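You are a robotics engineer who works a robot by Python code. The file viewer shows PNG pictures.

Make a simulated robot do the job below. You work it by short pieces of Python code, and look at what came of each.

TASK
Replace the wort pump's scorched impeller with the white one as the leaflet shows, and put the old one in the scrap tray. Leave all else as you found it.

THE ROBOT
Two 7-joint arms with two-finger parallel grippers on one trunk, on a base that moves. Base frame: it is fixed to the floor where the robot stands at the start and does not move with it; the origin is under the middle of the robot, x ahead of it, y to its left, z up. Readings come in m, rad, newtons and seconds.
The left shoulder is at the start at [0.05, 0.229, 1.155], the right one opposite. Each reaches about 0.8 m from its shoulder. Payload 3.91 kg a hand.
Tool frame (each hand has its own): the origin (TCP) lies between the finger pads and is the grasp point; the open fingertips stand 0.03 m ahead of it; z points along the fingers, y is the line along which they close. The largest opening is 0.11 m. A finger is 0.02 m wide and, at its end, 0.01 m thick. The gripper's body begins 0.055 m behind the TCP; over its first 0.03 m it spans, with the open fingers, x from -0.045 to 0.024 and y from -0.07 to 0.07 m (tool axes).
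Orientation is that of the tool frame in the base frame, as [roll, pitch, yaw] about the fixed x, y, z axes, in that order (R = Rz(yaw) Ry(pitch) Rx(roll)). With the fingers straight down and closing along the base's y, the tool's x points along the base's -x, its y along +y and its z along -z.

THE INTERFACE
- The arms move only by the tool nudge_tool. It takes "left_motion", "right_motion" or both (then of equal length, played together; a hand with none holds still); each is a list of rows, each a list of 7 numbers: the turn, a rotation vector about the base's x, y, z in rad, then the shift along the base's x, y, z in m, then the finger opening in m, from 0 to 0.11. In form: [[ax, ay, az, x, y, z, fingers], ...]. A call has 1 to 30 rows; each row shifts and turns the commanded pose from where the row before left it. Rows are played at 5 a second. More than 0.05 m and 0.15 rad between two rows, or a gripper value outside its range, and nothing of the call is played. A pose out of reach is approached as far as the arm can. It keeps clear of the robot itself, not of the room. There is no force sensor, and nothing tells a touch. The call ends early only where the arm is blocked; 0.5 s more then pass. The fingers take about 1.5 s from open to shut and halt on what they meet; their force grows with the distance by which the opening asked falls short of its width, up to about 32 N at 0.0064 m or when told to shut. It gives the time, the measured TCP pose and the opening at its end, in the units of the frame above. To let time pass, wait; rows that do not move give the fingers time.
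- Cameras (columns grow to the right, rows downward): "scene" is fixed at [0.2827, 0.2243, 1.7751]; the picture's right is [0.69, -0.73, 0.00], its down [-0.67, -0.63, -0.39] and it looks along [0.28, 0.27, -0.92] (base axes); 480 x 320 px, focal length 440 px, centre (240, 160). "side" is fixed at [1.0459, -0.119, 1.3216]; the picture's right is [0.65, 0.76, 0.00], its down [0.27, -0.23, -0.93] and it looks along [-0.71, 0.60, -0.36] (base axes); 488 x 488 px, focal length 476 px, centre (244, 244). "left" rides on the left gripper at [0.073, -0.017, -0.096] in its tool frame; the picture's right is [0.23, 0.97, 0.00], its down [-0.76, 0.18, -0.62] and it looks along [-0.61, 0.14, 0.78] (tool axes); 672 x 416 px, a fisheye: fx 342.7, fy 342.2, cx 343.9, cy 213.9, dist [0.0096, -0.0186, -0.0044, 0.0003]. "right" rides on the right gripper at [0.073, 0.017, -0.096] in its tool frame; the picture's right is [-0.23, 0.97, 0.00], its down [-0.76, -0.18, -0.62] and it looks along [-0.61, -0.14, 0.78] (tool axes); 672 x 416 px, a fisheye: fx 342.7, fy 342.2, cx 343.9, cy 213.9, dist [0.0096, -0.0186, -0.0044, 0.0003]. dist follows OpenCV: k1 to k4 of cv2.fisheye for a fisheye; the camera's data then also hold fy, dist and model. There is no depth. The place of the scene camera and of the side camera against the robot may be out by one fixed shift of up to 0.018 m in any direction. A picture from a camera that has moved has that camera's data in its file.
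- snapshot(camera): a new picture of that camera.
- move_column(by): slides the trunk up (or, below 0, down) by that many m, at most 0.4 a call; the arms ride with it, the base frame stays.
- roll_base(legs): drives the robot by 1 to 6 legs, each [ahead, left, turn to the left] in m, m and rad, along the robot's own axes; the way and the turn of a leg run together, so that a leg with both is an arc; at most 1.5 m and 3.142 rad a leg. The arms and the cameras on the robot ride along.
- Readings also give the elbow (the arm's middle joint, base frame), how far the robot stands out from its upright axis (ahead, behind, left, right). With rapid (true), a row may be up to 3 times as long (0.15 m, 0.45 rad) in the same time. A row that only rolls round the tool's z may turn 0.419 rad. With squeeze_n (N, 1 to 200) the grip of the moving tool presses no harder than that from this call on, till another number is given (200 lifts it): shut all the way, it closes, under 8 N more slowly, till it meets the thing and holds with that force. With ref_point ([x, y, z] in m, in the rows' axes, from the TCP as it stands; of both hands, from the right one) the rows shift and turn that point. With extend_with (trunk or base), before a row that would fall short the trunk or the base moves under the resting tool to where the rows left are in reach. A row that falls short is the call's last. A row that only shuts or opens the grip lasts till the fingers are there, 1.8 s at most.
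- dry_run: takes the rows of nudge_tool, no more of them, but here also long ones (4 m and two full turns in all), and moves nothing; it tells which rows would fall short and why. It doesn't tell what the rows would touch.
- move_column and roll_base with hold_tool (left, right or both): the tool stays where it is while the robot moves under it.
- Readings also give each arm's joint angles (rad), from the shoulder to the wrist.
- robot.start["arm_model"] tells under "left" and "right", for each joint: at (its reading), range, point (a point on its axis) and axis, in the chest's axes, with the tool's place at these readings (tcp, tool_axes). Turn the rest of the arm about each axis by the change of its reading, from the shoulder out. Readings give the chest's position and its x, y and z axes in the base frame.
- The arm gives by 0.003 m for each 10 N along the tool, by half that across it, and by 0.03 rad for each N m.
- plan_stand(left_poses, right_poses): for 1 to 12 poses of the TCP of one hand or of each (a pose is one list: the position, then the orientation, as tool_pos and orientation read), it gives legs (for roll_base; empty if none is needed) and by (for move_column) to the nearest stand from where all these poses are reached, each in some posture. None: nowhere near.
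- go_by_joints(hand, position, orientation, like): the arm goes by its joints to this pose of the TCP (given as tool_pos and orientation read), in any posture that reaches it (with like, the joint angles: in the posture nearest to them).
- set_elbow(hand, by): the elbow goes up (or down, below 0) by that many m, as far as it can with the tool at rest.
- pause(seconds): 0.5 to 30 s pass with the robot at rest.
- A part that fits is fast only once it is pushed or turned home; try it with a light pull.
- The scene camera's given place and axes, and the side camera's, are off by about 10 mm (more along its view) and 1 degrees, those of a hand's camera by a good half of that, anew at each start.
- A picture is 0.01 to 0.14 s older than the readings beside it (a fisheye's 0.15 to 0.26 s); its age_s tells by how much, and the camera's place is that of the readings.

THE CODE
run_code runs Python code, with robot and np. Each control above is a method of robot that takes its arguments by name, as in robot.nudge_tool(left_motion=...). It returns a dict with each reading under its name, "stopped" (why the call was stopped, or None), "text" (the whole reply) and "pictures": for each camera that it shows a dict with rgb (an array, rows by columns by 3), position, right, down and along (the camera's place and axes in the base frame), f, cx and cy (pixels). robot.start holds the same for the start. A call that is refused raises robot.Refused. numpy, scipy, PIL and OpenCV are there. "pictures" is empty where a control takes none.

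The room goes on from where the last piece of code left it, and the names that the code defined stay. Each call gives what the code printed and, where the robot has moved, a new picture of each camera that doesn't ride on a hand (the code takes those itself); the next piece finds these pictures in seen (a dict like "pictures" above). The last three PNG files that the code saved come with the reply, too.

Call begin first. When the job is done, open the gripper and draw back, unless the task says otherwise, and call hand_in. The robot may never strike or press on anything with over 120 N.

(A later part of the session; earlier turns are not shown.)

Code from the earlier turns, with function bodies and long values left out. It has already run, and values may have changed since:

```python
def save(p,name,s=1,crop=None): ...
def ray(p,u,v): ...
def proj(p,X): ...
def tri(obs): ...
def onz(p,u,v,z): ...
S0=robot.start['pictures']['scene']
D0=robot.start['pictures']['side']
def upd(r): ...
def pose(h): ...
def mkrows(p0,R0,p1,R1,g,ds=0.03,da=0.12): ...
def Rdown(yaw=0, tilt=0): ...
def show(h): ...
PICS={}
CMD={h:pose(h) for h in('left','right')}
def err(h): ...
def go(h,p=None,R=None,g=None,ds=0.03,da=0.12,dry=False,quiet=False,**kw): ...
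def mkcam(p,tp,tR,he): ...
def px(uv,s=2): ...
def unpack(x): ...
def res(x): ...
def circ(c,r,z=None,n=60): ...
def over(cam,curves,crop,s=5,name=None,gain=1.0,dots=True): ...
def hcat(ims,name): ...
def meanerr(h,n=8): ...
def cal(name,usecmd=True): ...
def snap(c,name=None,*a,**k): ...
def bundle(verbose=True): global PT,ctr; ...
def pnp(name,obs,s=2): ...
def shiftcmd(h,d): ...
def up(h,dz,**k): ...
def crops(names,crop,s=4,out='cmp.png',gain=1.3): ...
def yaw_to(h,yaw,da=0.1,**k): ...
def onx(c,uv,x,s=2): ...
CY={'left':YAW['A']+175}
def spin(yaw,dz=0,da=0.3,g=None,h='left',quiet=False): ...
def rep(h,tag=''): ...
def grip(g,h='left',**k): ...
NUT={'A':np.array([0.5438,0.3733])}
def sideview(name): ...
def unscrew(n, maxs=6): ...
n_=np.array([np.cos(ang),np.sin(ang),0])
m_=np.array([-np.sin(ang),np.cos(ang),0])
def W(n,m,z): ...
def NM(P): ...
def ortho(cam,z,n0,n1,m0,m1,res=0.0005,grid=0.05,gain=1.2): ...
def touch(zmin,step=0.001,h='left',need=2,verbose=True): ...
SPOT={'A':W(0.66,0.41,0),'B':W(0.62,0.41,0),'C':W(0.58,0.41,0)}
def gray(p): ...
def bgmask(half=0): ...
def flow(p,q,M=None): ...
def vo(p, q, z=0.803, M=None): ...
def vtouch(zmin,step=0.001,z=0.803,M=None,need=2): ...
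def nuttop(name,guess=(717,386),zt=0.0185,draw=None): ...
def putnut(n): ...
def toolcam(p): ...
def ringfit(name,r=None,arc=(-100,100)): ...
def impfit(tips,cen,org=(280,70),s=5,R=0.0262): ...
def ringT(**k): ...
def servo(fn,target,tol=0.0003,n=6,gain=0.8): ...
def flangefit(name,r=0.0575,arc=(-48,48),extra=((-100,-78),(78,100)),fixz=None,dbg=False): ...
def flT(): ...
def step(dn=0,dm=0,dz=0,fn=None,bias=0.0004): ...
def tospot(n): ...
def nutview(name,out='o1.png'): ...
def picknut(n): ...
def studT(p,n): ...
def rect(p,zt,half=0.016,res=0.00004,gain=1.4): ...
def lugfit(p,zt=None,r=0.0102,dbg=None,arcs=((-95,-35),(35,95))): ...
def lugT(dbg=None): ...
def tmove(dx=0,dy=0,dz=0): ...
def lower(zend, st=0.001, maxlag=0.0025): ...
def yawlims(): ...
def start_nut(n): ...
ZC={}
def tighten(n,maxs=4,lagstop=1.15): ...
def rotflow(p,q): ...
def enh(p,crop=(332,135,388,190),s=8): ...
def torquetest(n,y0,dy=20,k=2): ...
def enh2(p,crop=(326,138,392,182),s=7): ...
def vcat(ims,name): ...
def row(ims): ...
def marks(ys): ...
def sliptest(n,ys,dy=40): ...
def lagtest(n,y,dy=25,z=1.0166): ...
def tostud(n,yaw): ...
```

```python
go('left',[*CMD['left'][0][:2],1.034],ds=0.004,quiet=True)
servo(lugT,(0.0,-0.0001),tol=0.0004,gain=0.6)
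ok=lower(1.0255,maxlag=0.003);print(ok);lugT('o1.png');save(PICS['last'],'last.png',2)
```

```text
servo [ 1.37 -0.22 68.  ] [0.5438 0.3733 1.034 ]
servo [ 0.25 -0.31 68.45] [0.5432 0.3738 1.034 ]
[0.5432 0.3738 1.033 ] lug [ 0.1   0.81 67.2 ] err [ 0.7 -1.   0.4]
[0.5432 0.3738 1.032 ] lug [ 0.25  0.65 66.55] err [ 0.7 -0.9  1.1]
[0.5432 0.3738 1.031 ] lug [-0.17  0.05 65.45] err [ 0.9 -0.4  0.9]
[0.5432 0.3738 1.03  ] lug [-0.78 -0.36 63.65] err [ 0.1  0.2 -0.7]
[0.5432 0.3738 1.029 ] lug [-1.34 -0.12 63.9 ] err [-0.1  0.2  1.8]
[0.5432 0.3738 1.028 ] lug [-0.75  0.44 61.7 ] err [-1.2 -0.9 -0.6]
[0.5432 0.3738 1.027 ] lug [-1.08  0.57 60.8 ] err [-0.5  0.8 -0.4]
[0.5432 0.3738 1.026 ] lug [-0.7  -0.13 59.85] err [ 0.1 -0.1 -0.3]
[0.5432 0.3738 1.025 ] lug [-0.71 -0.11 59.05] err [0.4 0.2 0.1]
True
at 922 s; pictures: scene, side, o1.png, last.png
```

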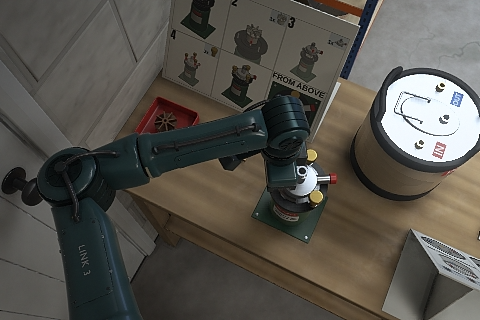

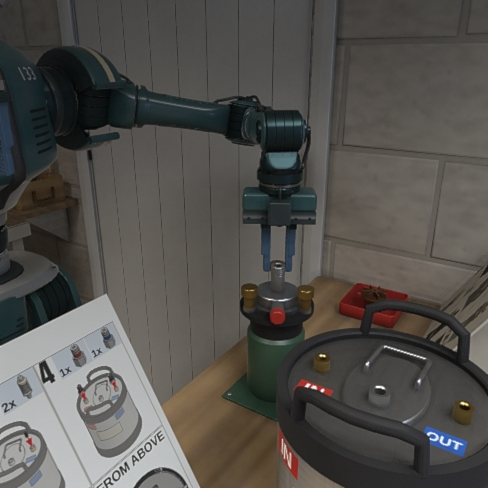

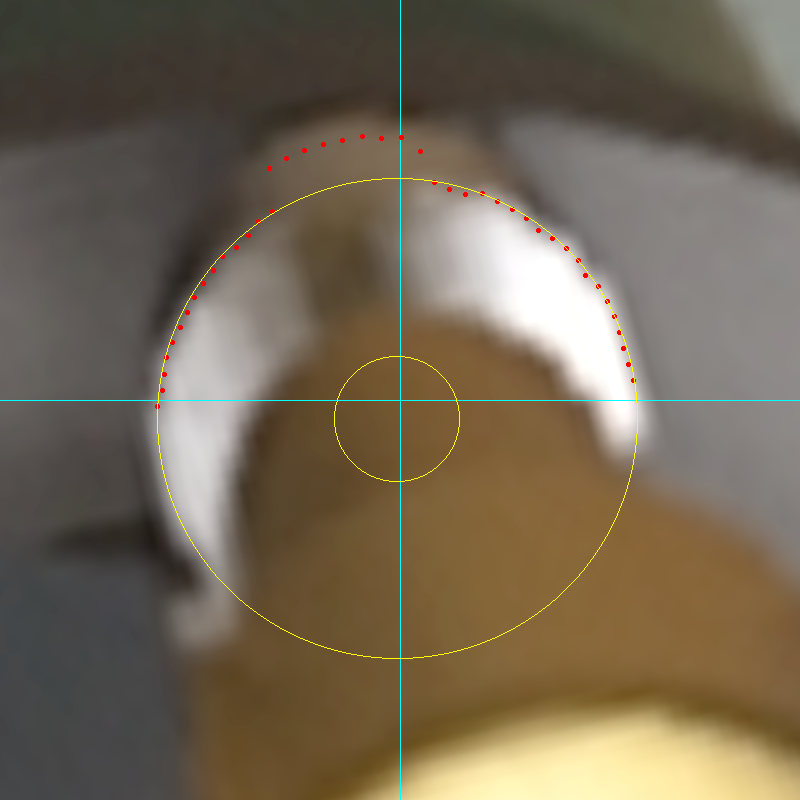

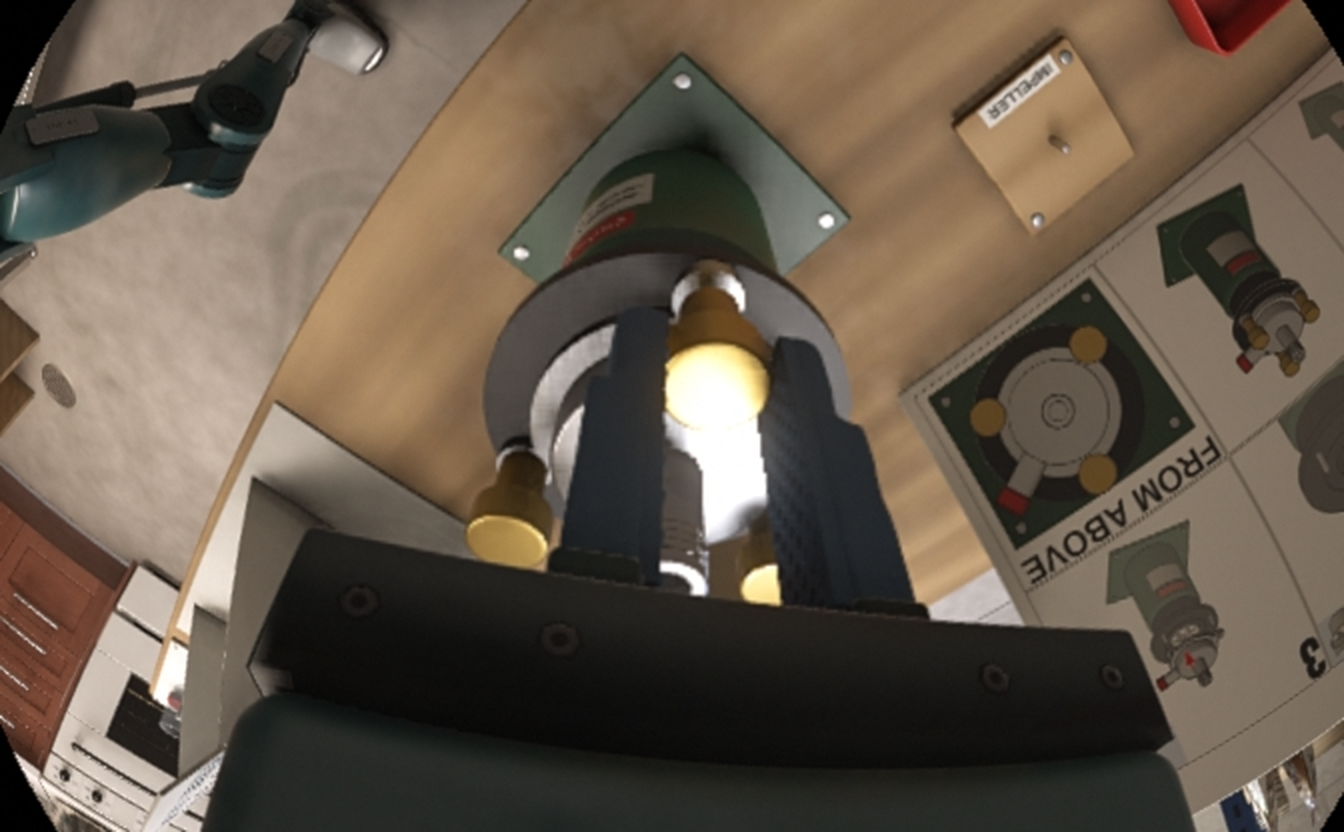

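```python
NUT['A']=np.array([0.5437,0.3734])
ZC['A']=start_nut('A')
```

```text
[0.5432 0.3738 1.024 ] lug [-0.47 -0.21 58.55] err [0.4 0.2 1.1]
[0.5432 0.3738 1.023 ] lug [-0.78 -0.14 57.75] err [ 0.5 -0.6  1.5]
[0.5432 0.3738 1.022 ] lug [ 0.8  -0.08 55.75] err [ 0.5 -0.8 -0.5]
[0.5432 0.3738 1.021 ] lug [ 0.12  0.09 55.05] err [0.1 0.4 0.1]
[0.5432 0.3738 1.02  ] lug [-0.28  0.3  54.55] err [ 0.6 -0.8  1.1]
[0.5432 0.3738 1.019 ] lug [-0.08  0.25 54.05] err [ 0.5 -0.9  2.1]
[0.5432 0.3738 1.018 ] lug [ 0.21  0.13 53.55] err [ 0.5 -0.9  3.1]
False
thread starts at 1.0211
-191.05122380521317 120.6378167459547
spin 120 [0.5435 0.3726 1.0214] err [-0.2 -0.8  0.1] [-0.42 -0.08  0.52] gap 0.024 q7 2.69 elbm 0.417 cz 1.2485 t 931.3
spin 42 [0.5429 0.3728 1.0222] err [-0.8 -0.6  3.1] [-0.09  0.31  1.32] gap 0.024 q7 1.35 elbm 0.419 cz 1.2447 t 933.5
spin -35 [0.5428 0.3741 1.0214] err [-0.9  0.7  2.3] [0.2  0.14 1.54] gap 0.024 q7 0.01 elbm 0.419 cz 1.2479 t 935.2
spin -113 [0.544  0.3734 1.0203] err [0.3 0.  1.2] [ 0.33 -0.1   1.37] gap 0.024 q7 -1.35 elbm 0.421 cz 1.2441 t 936.9
spin -191 [0.5436 0.3724 1.0203] err [-0.1 -1.   1.2] [-0.15 -0.32  0.85] gap 0.024 q7 -2.72 elbm 0.426 cz 1.245 t 938.6
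left [0.5437 0.3724 1.0203] err mm [ 0.  -1.  -4.3] deg [-0.15 -0.32  0.8 ] gap 0.024 q7 -2.72 q6 -1.60 elbm 0.426 cz 1.2444 t 939.1
pull moved [0.1 0.  0. ]
at 940 s; pictures: scene, side
```

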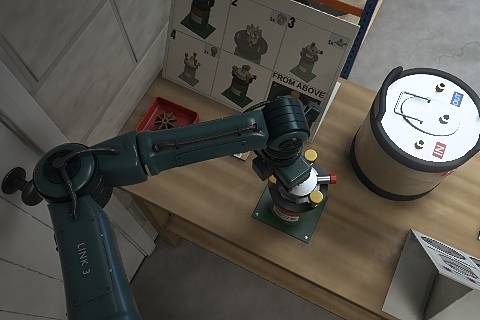

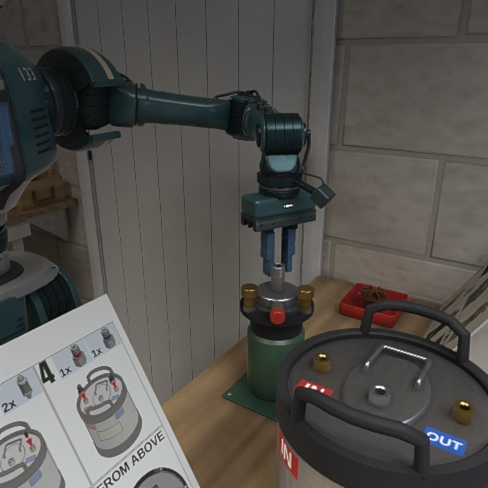

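```python
print(tighten('A',4,lagstop=2.3))
lagtest('A',-20);lagtest('A',-45)
go('left',[*NUT['A'],1.05],ds=0.01,quiet=True)
sideview('f1')
hcat([over(PICS[n],[],(410,30,490,130),9,gain=1.8) for n in ['c4','f1']],'cmp.png')
hcat([over(PICS[n],[],(255,0,335,100),9,gain=1.8) for n in ['c4','f1']],'cmp2.png')
```

```text
A [(415, 0.77, 1.0202), (519, 0.83, 1.02), (623, 0.62, 1.019)] 953.1
A [(727, 0.94, 1.0179), (831, 0.78, 1.0188), (935, 0.85, 1.0181)] 966.7
A [(974, 0.75, 1.0178), (1012, 0.98, 1.0189), (1051, 0.81, 1.0188), (1090, 0.45, 1.0187), (1129, 0.91, 1.0186), (1168, 0.68, 1.0185), (1207, 0.62, 1.0184), (1246, 0.97, 1.0166)] 982.1
A [(1285, 0.86, 1.0169), (1324, 0.46, 1.0168), (1363, 0.75, 1.0168), (1402, 0.97, 1.0167), (1441, 1.25, 1.0169), (1480, 1.14, 1.0169), (1519, 1.37, 1.0176), (1558, 1.14, 1.0176)] 998.0
False
A extra lag [-0.4   1.48 -1.23 -0.13 -0.04  0.3 ] readings 0.94 1.12 gap 0.0238 1583.4452027558389
A extra lag [-0.28 -0.16  0.07 -0.04  0.18  0.3 ] readings 0.73 1.02 gap 0.0235 1608.4452027558389
at 1024 s; pictures: scene, side, f1.png, cmp.png, cmp2.png
```

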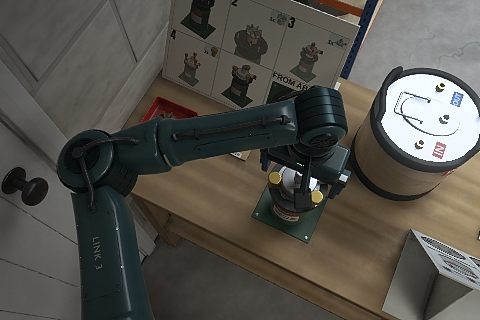

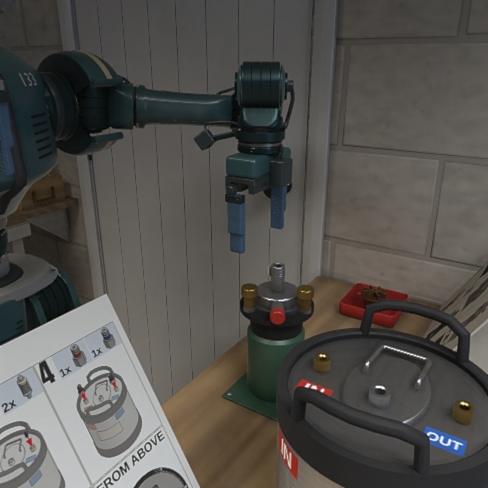

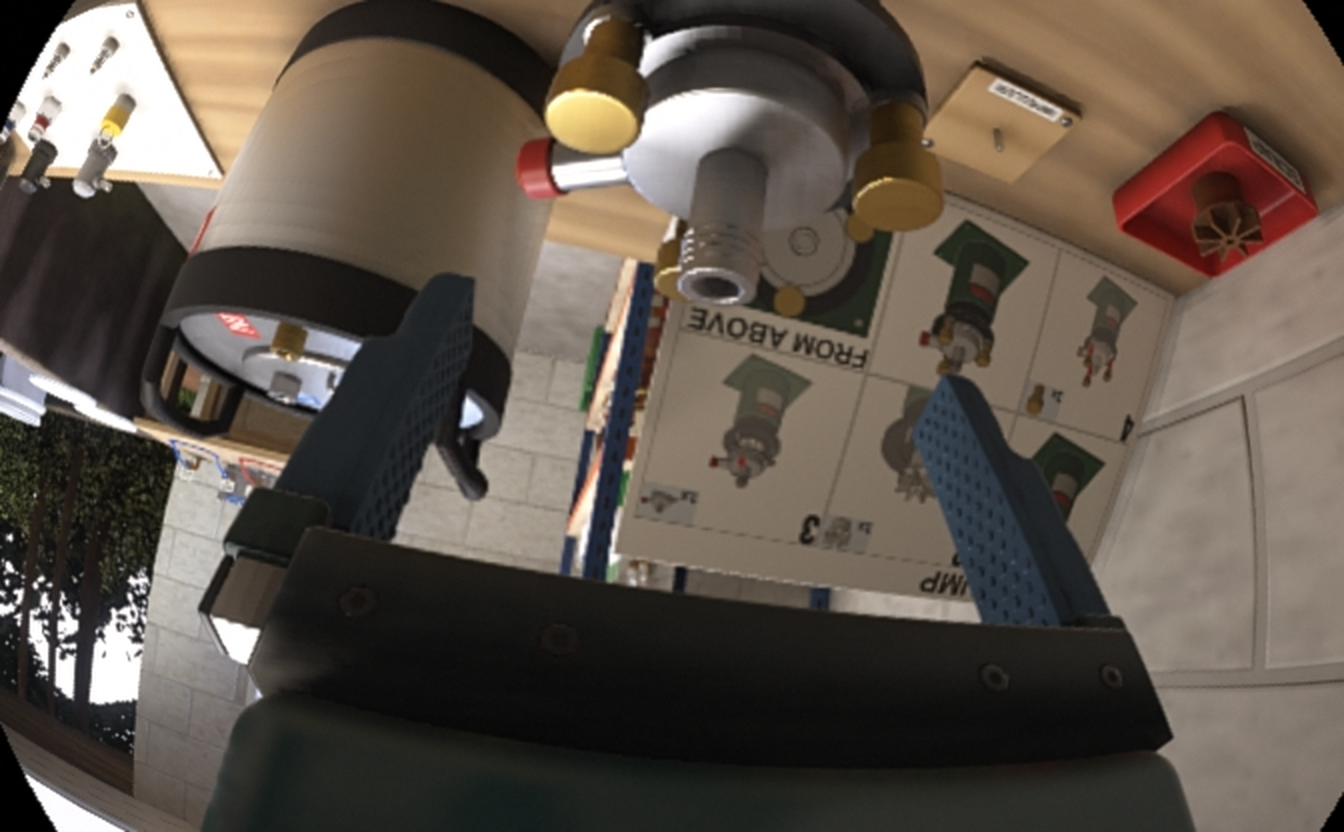

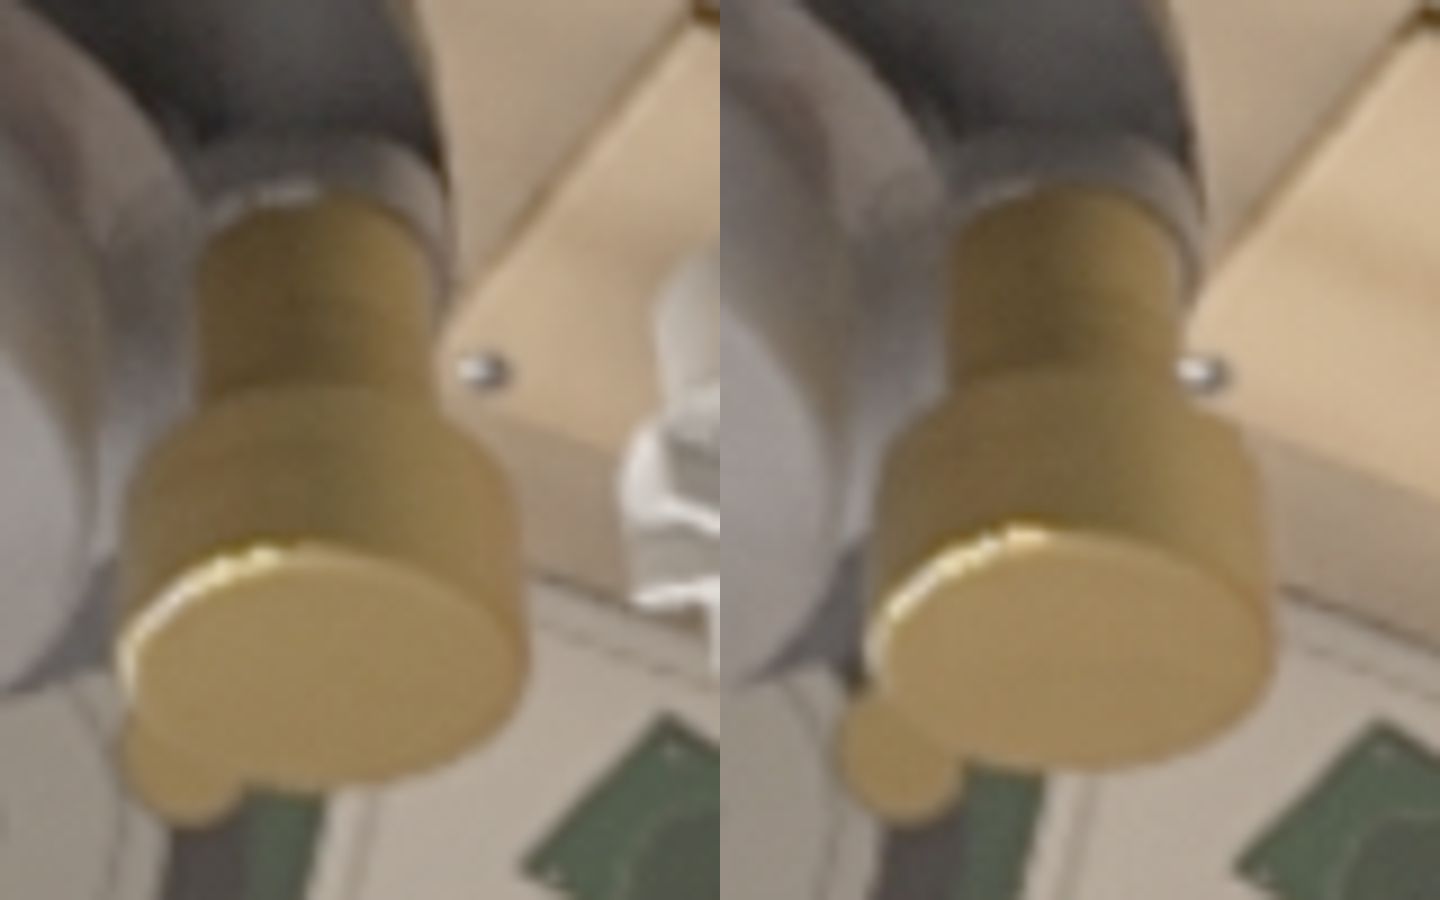

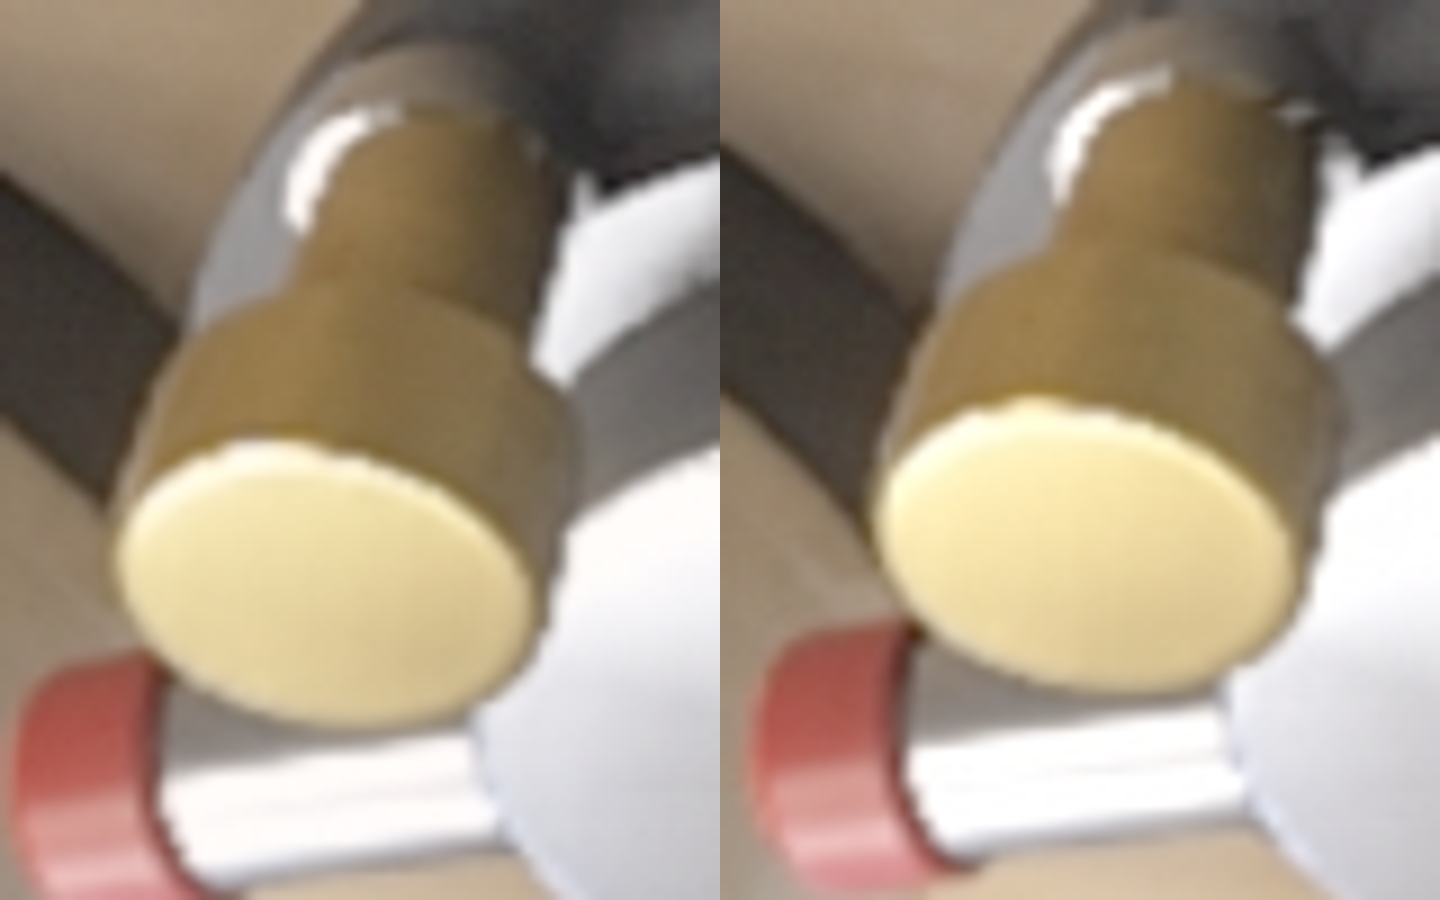

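```python
for n,y in [('C',-10),('B',30)]:
    go('left',[*NUT[n],1.06],g=0.032,quiet=True)
    spin(y+40,quiet=True)
    go('left',[*NUT[n],1.0166],ds=0.008,quiet=True)
    go('left',g=0.0,quiet=True);spin(y,da=0.08)
    p0=pose('left')[0];up('left',0.003,quiet=True);print(n,'pull moved',(pose('left')[0]-p0)*1000);up('left',-0.003,quiet=True)
    go('left',g=0.032,quiet=True);go('left',[*NUT[n],1.06],ds=0.01,quiet=True)
go('left',[*NUT['B'],1.10],g=0.11,quiet=True)
spin(18,quiet=True)
go('left',[0.562,0.38,1.10],quiet=True)
go('left',[0.562,0.3805,1.0696],Rdown(-30.6,20));snap('left','f2',2)
hcat([over(PICS[n],[],(290,20,400,200),6,gain=1.5) for n in ['c5','f2']],'cmp.png')
```

```text
spin -10 [0.6251 0.3532 1.0171] err [ 1.3 -1.6  0.5] [0.28 0.07 1.6 ] gap 0.0237 q7 0.36 elbm 0.361 cz 1.2406 t 1030.6
C pull moved [0. 0. 0.]
spin 30 [0.5675 0.2938 1.0159] err [-0.4 -0.3 -0.7] [ 0.09 -0.08  1.43] gap 0.0237 q7 1.33 elbm 0.372 cz 1.241 t 1040.4
B pull moved [0.  0.1 0. ]
left [0.564  0.3805 1.0713] err mm [2.  0.  1.7] deg [-0.19  0.05  1.22] gap 0.1099 q7 0.01 q6 -1.38 elbm 0.450 cz 1.2432 t 1048.0
at 1048 s; pictures: scene, side, f2.png, cmp.png
```

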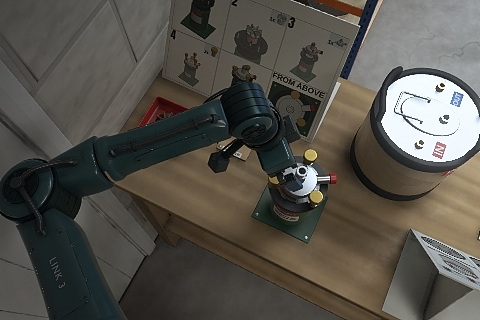

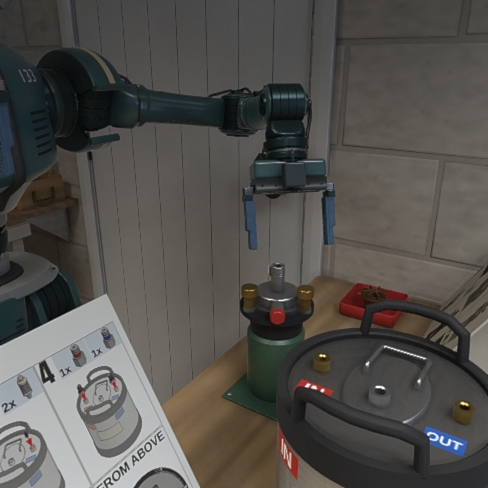

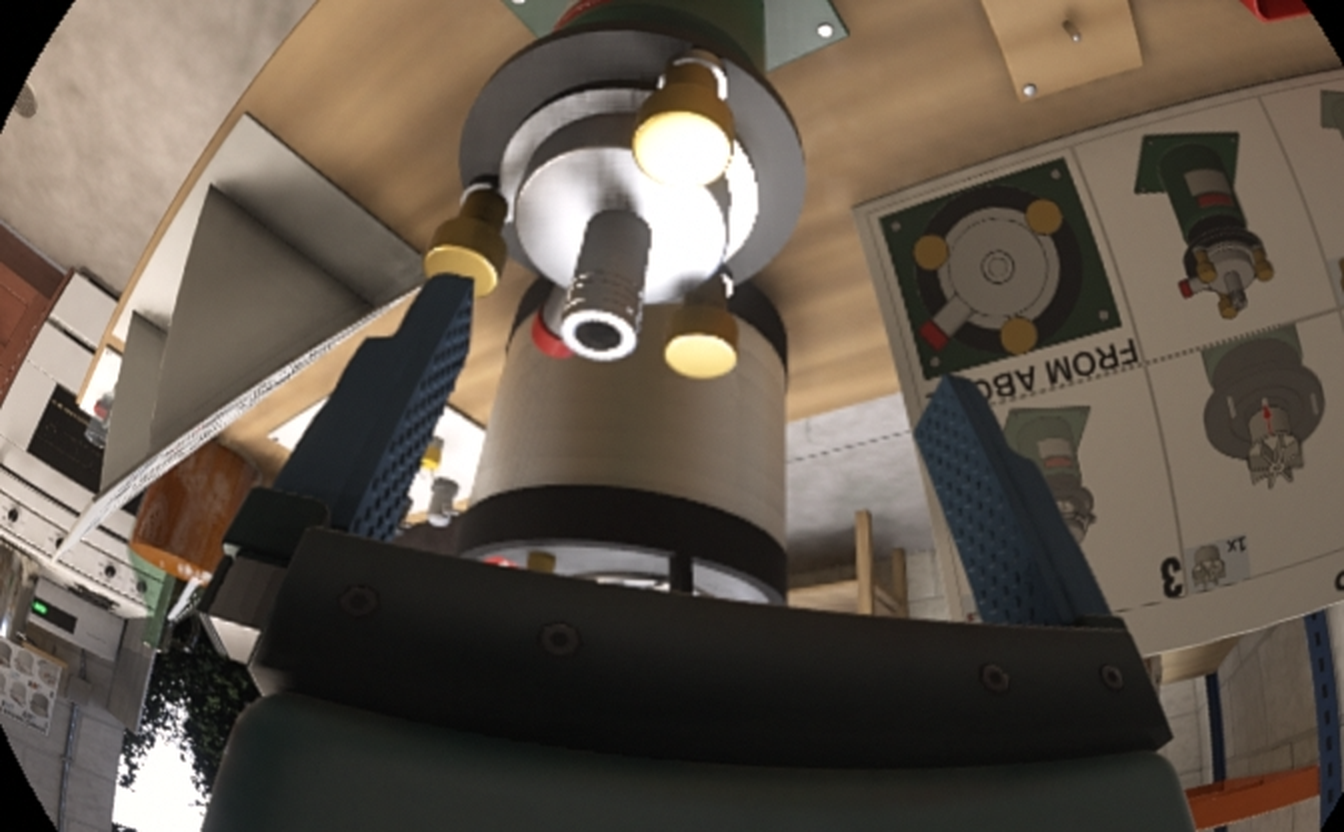

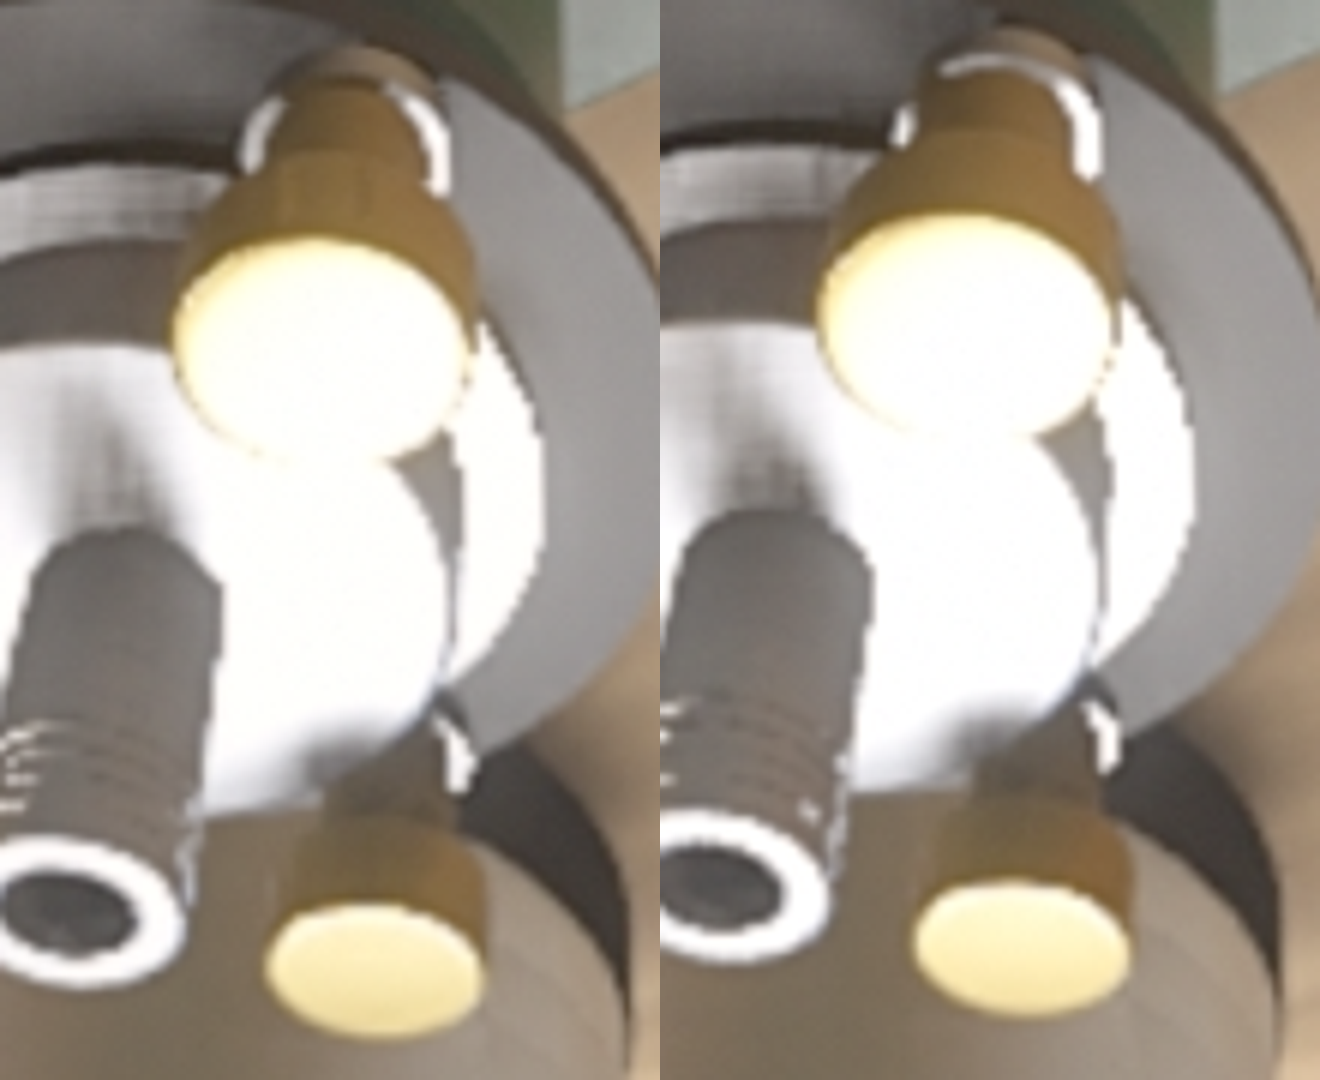

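```python
go('left',[0.55,0.375,1.08],Rdown(18),g=0.032,quiet=True);CY['left']=18
go('left',[*NUT['A'],1.06],quiet=True)
go('left',[*NUT['A'],1.0166],ds=0.008,quiet=True)
go('left',g=0.0,quiet=True);spin(-20,da=0.08);spin(-60,da=0.08)
p0=pose('left')[0];up('left',0.003,quiet=True);print('pull moved',(pose('left')[0]-p0)*1000);up('left',-0.003,quiet=True)
go('left',g=0.032,quiet=True);go('left',[*NUT['A'],1.07],ds=0.01,quiet=True)
spin(17,quiet=True)
go('left',[0.56,0.38,1.17],g=0.11)
snap('left','f3',2)
r=upd(robot.roll_base(legs=[[-0.17,0,0]]));print(r['stopped'],r['left_tool_pos'],r['left_elbow'],r['left_finger_gap'],r['right_finger_gap'])
p=snap('scene');hcat([over(S0,[],(110,60,400,260),3),over(p,[],(110,60,400,260),3)],'cmp.png')
p=snap('side');hcat([over(D0,[],(210,240,430,430),4),over(p,[],(210,240,430,430),4)],'cmp2.png')
```

```text
spin -20 [0.544  0.3737 1.0182] err [0.3 0.3 1.6] [ 0.07 -0.27  1.86] gap 0.024 q7 0.28 elbm 0.421 cz 1.2434 t 1055.5
spin -60 [0.5439 0.3724 1.0187] err [ 0.2 -1.   2.1] [0.17 0.27 1.64] gap 0.024 q7 -0.42 elbm 0.423 cz 1.2414 t 1057.6
pull moved [0. 0. 0.]
left [0.5629 0.3761 1.1705] err mm [ 2.9 -3.9  0.5] deg [-0.04  0.23  1.25] gap 0.1099 q7 0.89 q6 -1.84 elbm 0.405 cz 1.2424 t 1063.4
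None [0.4007, 0.3232, 1.1709] [0.1489, 0.4666, 1.2761] 0.1099 0.1102
at 1067 s; pictures: scene, side, f3.png, cmp.png, cmp2.png
```

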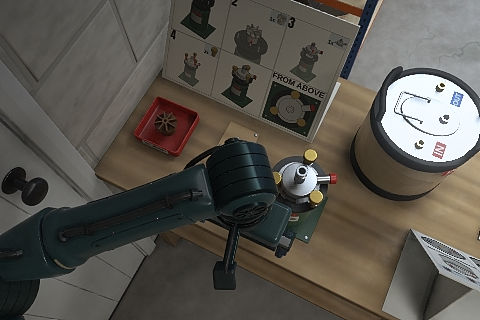

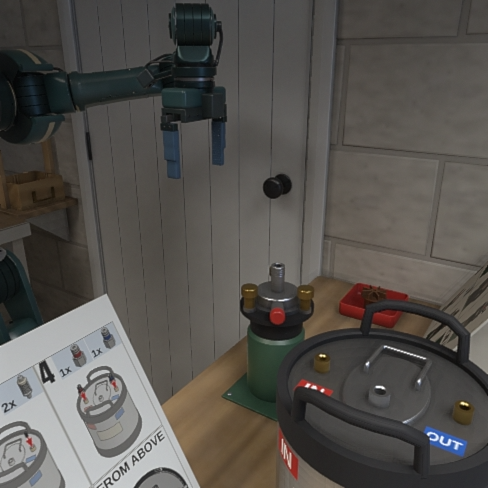

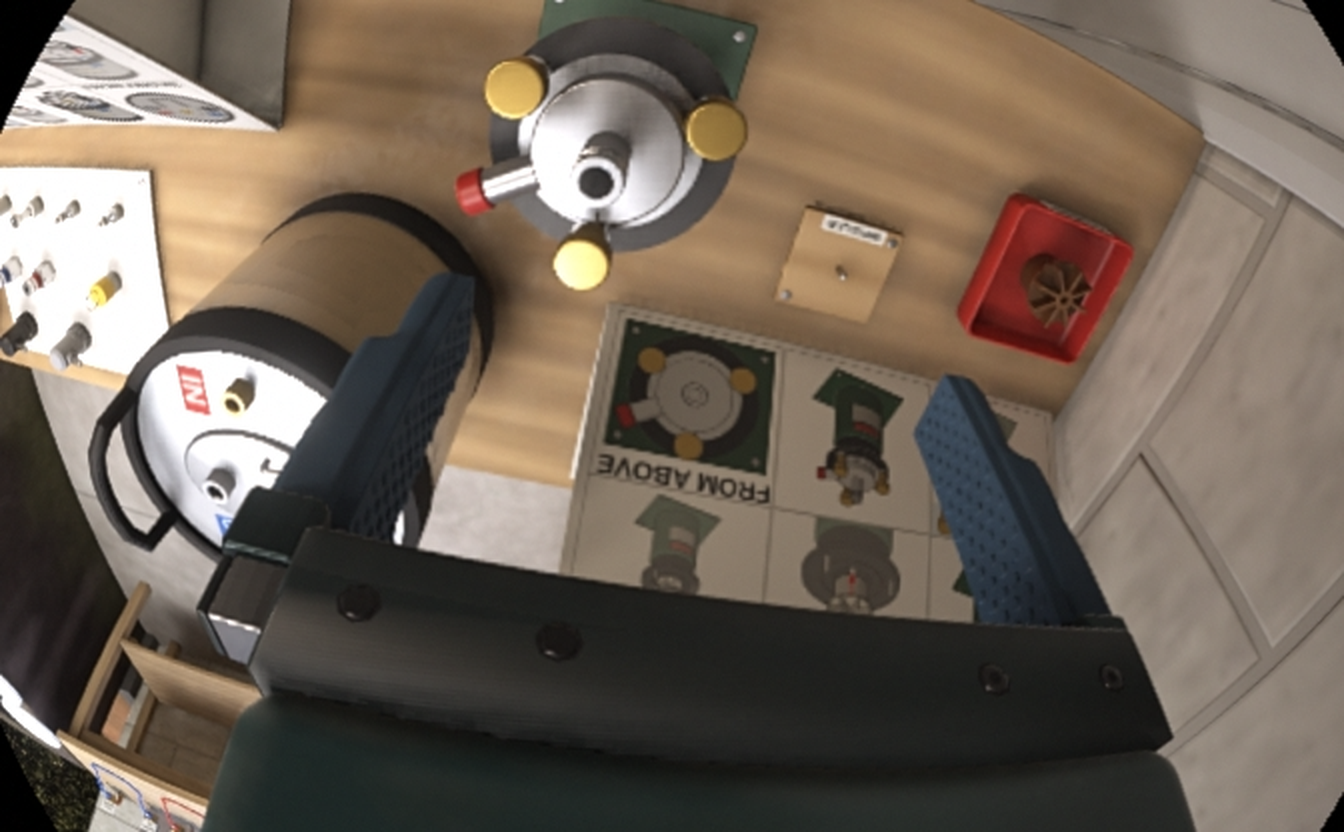

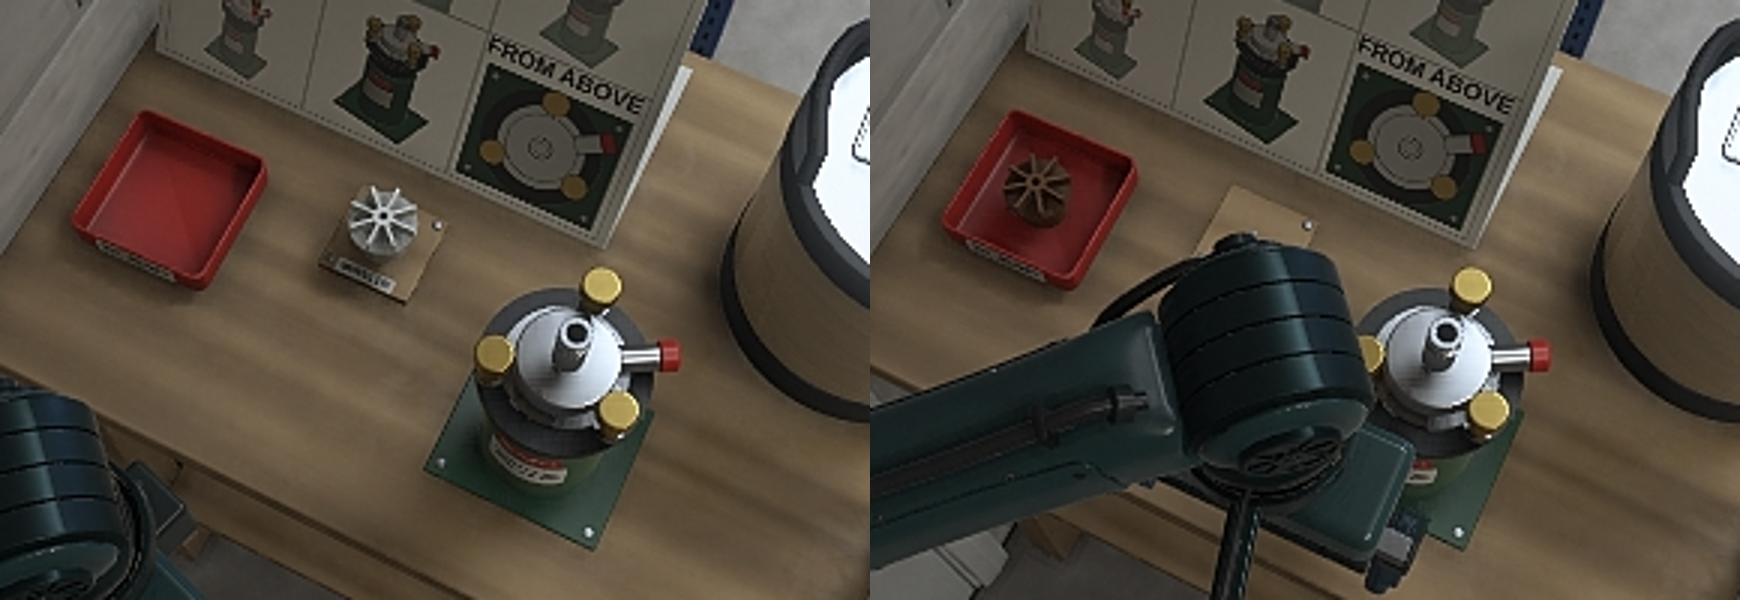

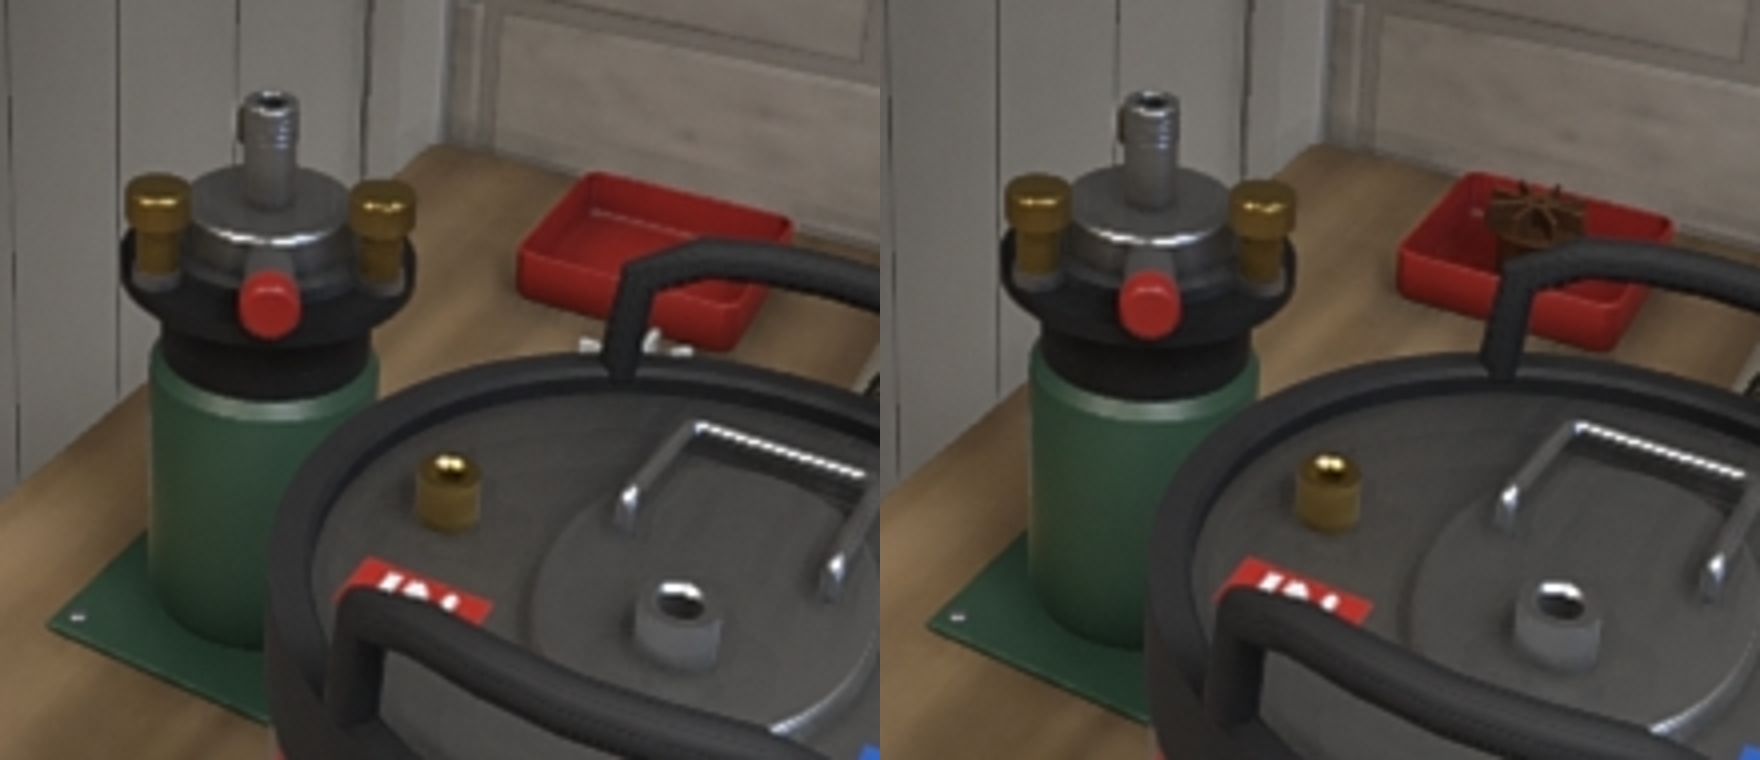

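Request:
hand_in()

```text
Handed in.
```

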